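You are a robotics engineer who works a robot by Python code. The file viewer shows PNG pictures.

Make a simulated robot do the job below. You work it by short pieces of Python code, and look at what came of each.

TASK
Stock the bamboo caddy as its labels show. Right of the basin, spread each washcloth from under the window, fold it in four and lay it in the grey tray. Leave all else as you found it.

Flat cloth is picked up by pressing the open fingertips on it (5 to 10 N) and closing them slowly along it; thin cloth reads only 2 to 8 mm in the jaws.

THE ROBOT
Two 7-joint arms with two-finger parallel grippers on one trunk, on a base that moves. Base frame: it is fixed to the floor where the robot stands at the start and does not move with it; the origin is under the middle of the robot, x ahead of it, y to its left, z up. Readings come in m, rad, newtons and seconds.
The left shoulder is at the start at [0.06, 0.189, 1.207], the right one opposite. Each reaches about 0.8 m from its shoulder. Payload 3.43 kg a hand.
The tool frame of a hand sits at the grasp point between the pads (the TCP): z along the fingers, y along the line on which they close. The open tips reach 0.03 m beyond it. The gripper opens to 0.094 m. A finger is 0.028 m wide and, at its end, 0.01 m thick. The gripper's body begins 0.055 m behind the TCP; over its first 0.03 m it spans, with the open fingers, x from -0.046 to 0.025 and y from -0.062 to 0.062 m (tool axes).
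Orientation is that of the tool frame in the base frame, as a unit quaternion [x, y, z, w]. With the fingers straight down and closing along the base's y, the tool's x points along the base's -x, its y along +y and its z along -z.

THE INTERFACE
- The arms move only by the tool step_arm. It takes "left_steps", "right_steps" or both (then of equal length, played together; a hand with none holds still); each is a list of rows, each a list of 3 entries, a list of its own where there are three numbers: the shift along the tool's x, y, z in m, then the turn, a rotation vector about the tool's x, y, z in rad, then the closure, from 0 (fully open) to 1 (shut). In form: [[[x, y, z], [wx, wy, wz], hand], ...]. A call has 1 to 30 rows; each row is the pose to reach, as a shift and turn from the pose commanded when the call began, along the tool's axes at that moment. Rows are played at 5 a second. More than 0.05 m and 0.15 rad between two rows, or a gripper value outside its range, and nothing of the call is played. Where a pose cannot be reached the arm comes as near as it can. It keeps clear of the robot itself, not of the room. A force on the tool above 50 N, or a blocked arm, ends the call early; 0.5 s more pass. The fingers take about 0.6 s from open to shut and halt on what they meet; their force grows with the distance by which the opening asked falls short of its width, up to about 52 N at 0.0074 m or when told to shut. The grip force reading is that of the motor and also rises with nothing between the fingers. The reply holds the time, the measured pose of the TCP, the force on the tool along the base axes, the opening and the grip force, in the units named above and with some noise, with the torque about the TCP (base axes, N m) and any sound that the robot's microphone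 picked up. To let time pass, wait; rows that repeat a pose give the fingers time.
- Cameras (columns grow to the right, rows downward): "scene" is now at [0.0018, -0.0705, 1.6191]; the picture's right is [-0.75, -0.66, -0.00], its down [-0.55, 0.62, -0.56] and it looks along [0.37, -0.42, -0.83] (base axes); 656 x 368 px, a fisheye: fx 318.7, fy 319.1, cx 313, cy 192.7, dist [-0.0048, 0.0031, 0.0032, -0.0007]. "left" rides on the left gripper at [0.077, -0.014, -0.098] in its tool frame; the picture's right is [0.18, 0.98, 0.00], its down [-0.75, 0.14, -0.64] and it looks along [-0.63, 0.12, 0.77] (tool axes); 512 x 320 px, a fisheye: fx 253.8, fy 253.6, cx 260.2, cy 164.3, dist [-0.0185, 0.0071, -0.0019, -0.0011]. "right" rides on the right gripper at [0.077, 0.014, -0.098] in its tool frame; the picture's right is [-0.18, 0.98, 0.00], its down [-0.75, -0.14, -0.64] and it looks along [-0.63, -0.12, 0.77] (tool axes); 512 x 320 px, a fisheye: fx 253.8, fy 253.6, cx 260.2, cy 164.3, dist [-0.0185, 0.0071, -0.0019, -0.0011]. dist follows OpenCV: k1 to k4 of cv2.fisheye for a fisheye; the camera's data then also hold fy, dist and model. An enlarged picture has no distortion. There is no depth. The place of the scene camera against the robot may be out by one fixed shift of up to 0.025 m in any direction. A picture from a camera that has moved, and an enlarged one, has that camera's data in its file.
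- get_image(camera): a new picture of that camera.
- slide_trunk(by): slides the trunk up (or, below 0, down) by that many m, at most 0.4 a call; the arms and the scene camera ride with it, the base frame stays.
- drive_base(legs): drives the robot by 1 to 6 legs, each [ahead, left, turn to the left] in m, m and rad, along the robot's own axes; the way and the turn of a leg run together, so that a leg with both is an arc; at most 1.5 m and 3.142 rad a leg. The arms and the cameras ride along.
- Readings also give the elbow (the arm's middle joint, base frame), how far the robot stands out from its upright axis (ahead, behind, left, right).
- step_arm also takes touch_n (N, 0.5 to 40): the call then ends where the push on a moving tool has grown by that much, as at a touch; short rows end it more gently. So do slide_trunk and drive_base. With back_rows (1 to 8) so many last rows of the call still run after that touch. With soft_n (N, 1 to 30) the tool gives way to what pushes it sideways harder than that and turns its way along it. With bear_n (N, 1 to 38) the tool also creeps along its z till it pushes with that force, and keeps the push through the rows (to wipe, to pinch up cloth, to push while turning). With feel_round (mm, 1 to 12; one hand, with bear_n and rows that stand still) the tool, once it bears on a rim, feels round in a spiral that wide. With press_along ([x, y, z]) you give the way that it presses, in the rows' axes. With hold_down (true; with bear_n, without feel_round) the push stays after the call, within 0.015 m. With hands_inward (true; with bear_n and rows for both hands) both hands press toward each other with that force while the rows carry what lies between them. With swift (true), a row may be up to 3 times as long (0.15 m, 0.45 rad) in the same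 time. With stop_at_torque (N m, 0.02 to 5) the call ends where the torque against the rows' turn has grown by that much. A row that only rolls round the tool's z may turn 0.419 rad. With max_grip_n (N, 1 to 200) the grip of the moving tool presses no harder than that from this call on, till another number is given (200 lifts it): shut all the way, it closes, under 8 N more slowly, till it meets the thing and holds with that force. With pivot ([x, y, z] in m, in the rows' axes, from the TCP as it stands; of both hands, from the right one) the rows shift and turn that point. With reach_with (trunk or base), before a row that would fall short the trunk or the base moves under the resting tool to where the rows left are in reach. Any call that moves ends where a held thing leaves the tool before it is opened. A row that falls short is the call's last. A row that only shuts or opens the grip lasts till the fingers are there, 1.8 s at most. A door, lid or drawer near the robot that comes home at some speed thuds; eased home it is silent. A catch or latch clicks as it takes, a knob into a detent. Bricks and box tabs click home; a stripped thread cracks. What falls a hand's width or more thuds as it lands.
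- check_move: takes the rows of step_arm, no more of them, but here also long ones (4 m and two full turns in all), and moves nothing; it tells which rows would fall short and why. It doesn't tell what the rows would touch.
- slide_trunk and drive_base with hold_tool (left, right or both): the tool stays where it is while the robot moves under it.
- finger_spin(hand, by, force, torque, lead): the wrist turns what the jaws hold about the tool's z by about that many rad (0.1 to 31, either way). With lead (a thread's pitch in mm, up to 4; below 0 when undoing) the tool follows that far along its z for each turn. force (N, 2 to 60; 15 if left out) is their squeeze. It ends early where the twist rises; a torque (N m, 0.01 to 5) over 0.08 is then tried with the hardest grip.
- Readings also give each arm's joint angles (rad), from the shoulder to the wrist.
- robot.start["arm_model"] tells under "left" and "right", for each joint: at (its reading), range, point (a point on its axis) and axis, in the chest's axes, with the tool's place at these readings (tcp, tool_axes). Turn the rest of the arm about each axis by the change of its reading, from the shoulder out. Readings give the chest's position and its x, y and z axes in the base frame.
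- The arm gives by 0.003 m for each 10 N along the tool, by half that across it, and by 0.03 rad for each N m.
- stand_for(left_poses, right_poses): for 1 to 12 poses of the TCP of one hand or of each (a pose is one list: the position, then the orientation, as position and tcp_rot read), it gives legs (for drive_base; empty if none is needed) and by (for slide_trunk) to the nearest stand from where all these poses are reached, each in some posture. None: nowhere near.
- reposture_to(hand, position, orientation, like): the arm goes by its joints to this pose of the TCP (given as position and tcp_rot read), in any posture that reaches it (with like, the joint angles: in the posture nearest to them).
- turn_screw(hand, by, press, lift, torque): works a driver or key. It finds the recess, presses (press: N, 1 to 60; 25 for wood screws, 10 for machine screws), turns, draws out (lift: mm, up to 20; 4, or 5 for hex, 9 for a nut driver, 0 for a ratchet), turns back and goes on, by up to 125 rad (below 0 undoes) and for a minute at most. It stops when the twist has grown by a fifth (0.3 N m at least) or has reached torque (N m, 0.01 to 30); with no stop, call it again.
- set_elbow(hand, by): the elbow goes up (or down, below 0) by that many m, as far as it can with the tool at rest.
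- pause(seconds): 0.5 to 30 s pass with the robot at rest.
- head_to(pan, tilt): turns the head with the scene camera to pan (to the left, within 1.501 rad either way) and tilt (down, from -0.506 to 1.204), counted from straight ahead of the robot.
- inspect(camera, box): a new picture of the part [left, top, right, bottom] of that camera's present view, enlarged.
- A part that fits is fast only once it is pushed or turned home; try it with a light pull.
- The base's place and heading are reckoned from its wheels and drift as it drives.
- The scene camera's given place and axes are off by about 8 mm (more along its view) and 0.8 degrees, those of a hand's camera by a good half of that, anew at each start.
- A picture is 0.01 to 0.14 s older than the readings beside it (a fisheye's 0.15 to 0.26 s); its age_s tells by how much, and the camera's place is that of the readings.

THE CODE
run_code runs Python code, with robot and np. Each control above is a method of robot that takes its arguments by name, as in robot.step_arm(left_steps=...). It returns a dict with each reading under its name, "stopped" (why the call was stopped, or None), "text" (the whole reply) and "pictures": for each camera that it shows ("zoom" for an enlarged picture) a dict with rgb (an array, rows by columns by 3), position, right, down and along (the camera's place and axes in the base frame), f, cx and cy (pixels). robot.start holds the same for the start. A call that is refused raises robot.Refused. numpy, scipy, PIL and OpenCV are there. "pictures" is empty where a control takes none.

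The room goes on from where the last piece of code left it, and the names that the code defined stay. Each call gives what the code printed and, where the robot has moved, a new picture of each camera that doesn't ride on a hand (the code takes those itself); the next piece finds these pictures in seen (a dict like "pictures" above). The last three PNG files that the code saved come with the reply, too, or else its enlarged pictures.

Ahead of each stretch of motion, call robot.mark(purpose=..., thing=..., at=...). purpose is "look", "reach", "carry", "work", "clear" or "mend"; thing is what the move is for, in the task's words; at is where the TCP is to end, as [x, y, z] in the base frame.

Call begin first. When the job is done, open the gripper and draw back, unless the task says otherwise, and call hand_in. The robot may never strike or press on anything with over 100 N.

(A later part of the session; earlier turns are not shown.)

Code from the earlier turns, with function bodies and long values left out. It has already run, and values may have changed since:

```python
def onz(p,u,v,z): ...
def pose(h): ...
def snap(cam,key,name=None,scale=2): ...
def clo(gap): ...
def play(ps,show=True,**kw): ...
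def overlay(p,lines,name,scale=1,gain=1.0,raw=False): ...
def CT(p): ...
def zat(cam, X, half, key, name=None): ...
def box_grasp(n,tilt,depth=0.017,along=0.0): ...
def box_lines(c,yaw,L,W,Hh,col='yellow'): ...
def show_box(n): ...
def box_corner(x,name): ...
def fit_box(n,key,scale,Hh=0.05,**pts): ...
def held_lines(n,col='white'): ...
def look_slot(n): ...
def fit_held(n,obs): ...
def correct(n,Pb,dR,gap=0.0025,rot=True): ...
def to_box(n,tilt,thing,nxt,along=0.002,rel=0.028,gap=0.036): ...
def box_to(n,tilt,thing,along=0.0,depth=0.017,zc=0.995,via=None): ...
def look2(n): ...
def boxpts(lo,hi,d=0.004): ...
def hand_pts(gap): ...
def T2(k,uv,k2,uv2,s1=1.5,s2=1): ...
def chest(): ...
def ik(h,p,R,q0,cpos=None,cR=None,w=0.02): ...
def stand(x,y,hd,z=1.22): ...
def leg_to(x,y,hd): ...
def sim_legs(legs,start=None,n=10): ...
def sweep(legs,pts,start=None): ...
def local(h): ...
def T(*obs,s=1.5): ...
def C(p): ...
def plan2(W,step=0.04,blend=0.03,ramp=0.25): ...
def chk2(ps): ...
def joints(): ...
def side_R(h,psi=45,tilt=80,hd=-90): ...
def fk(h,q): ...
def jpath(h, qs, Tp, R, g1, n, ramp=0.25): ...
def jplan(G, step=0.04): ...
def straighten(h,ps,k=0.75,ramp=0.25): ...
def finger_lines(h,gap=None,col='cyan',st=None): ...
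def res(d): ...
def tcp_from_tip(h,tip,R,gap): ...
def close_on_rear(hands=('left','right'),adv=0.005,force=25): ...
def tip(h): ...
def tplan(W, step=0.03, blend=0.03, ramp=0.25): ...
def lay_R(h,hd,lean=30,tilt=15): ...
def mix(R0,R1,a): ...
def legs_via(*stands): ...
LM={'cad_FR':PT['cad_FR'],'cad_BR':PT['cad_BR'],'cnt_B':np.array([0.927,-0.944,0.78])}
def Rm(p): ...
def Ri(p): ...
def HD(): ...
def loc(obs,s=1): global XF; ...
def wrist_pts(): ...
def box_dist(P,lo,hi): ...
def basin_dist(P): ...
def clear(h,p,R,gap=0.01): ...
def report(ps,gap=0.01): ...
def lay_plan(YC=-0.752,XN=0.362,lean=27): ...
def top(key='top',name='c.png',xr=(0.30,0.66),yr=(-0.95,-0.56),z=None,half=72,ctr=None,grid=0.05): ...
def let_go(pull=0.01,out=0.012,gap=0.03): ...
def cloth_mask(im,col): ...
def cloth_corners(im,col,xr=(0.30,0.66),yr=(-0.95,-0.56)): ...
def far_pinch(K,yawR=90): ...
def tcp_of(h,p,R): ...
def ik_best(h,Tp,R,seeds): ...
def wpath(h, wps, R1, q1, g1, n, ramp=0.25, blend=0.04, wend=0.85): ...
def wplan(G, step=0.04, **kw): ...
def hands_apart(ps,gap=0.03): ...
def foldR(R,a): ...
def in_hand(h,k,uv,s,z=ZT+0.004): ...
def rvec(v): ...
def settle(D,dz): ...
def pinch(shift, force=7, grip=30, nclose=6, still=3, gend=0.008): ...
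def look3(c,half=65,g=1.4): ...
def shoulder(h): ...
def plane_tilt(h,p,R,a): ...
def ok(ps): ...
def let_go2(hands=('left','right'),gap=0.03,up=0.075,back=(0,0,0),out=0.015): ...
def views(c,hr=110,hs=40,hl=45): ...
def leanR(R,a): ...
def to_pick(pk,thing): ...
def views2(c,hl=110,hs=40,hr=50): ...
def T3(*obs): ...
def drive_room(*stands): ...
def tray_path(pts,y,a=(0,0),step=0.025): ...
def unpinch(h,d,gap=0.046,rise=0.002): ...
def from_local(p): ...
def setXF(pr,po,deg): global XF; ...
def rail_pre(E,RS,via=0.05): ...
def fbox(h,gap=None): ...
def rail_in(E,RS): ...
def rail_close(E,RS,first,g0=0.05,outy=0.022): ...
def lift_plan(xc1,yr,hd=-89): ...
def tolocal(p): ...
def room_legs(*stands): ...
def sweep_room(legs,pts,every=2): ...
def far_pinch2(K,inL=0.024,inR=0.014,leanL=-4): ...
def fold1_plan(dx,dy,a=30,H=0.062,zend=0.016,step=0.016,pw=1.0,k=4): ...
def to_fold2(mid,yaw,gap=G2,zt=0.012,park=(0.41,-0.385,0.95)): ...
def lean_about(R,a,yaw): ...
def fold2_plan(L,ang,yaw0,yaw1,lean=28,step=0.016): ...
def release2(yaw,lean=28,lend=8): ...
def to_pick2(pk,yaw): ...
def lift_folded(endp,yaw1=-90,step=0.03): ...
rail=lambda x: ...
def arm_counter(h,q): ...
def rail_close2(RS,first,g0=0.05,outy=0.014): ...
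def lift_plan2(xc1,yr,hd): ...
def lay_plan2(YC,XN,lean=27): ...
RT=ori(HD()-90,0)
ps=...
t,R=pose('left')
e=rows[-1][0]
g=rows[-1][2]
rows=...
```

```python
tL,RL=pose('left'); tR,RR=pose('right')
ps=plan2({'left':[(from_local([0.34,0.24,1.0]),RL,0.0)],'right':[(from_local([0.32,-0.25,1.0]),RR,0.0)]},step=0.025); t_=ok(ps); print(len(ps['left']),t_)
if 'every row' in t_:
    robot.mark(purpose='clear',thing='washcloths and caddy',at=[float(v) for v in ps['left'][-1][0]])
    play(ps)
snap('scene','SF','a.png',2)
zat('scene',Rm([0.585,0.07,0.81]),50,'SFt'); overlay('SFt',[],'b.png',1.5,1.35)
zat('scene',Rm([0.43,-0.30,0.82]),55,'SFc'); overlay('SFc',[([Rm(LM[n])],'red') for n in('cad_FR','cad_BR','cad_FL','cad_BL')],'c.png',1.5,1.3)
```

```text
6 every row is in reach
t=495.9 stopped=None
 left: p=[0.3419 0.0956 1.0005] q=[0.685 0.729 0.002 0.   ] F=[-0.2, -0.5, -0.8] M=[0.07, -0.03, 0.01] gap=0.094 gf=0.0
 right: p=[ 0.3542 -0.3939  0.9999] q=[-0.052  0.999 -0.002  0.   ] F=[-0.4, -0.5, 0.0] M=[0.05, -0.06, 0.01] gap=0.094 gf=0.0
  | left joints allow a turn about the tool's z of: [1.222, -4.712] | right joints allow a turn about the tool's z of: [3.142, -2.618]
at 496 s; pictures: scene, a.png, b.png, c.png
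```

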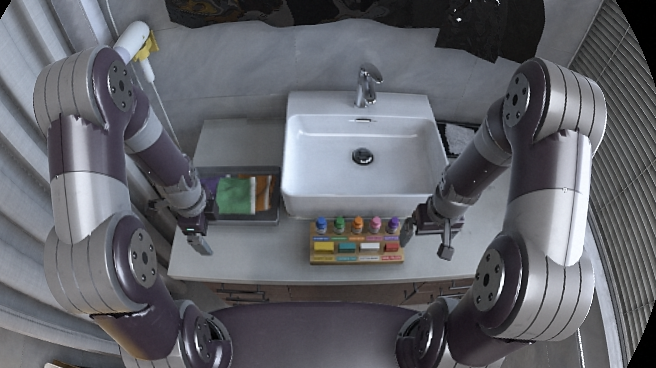

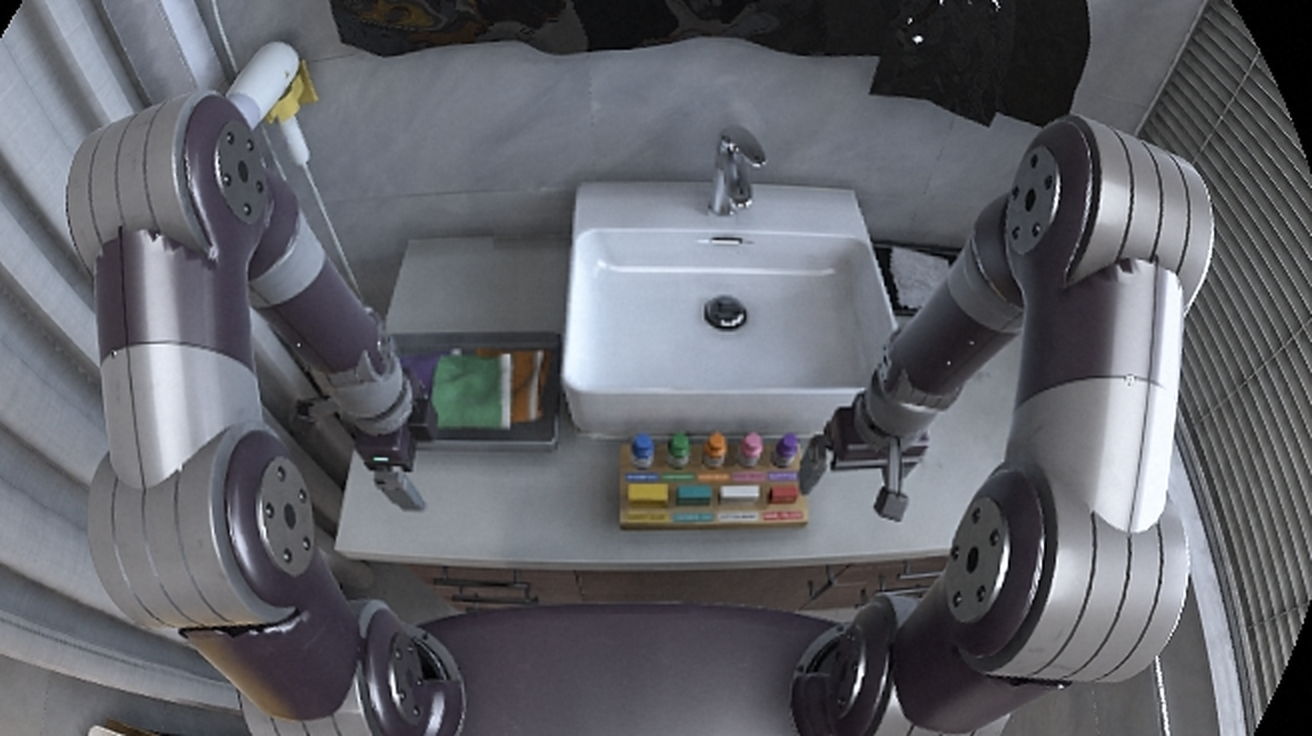

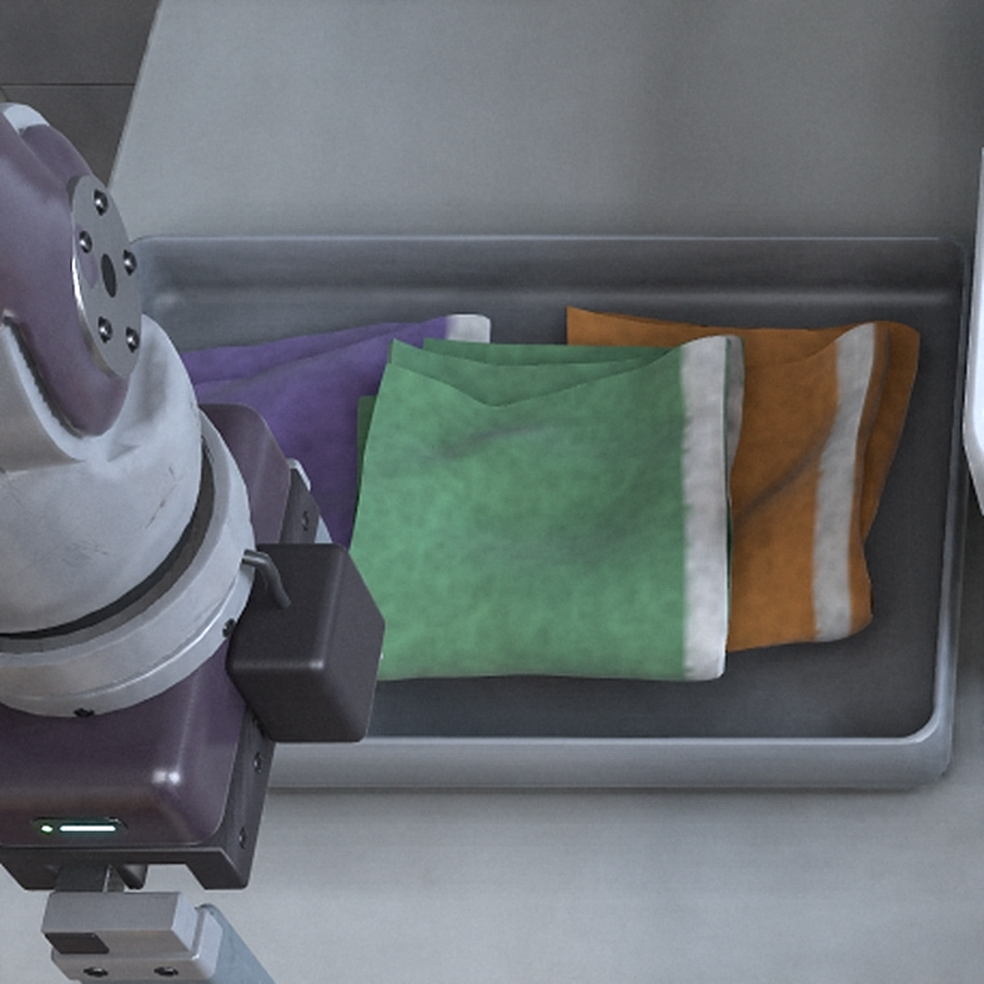

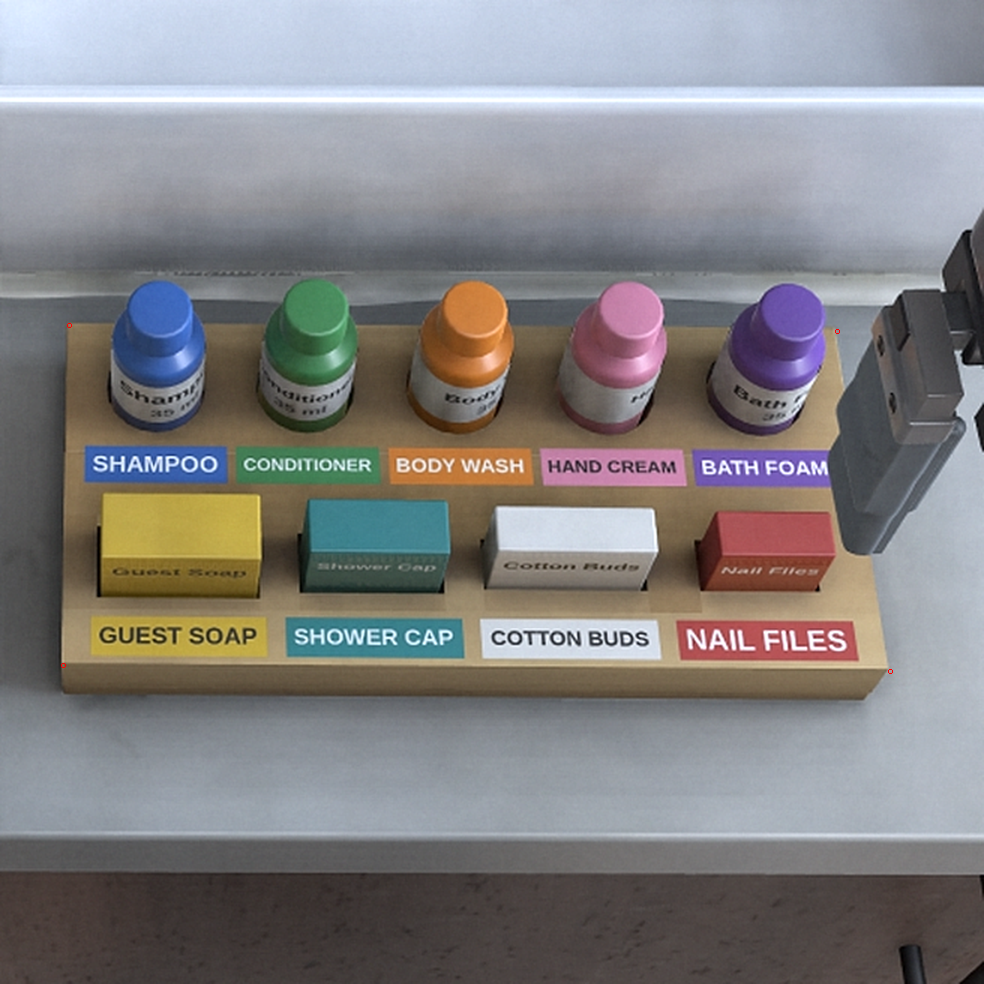

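```python
zat('left',Rm([0.585,0.10,0.80]),90,'cl'); overlay('cl',[],'a.png',1.75,1.5)
zat('scene',Rm([0.0,-0.96,0.8]),80,'g1'); overlay('g1',[],'b.png',1.25,1.3)
for uv in((935,738),(962,238)): print(np.round(Ri(onz(C('SFt'),uv[0]/1.5,uv[1]/1.5,0.814)),3))
```

```text
[ 0.49  -0.076  0.814]
[ 0.686 -0.074  0.814]
at 496 s; pictures: a.png, b.png
```

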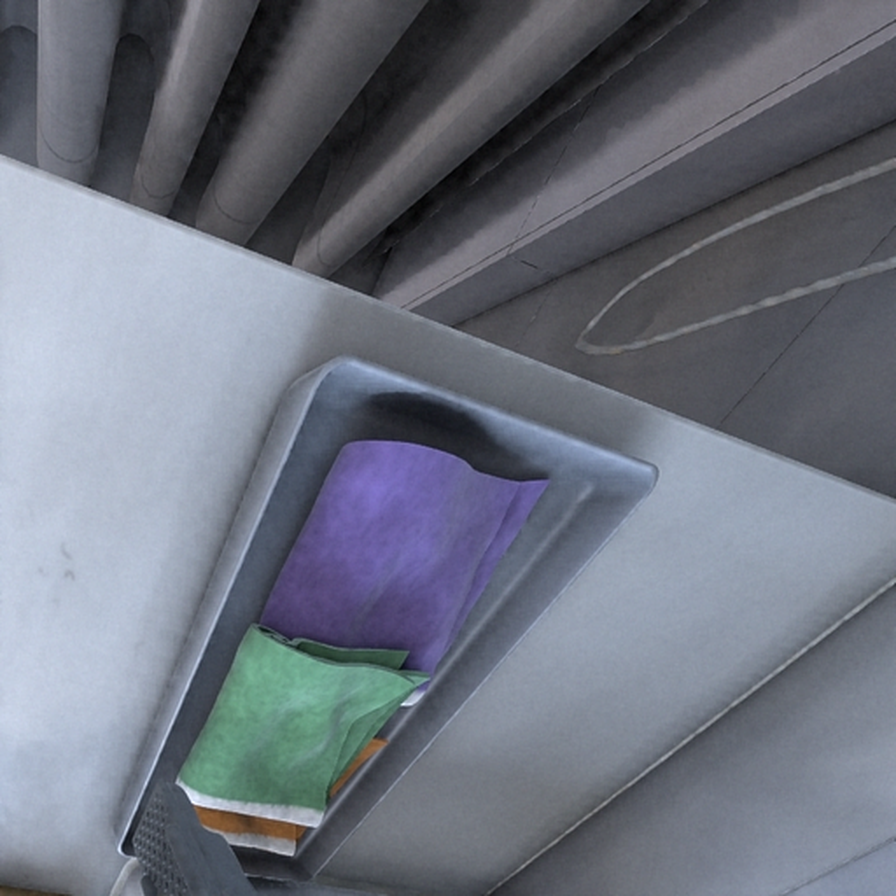

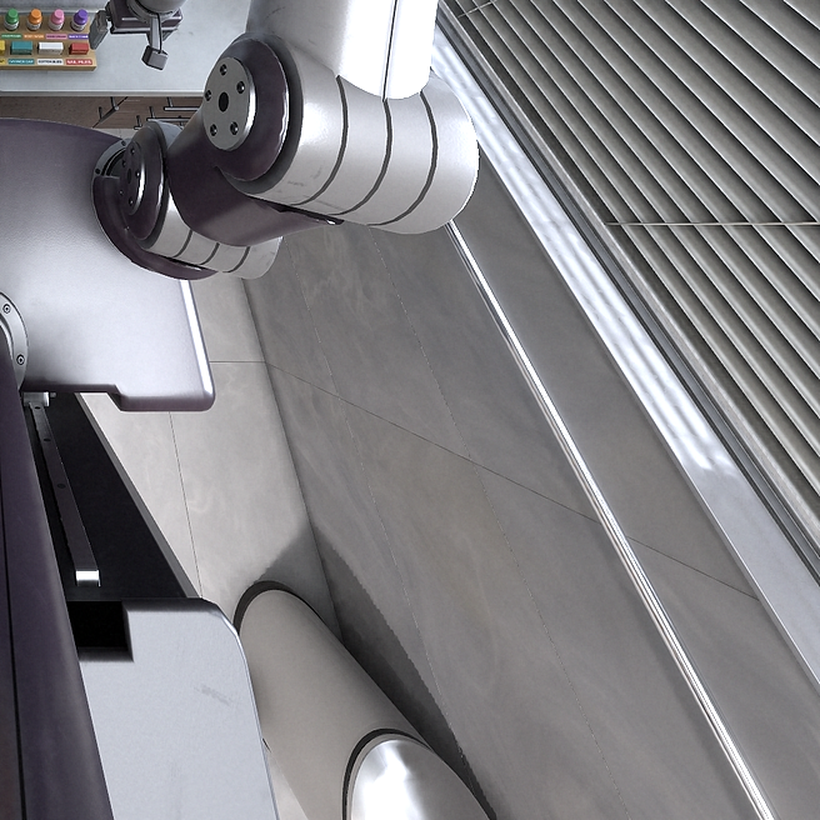

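Request:
hand_in()

```text
Handed in.
```

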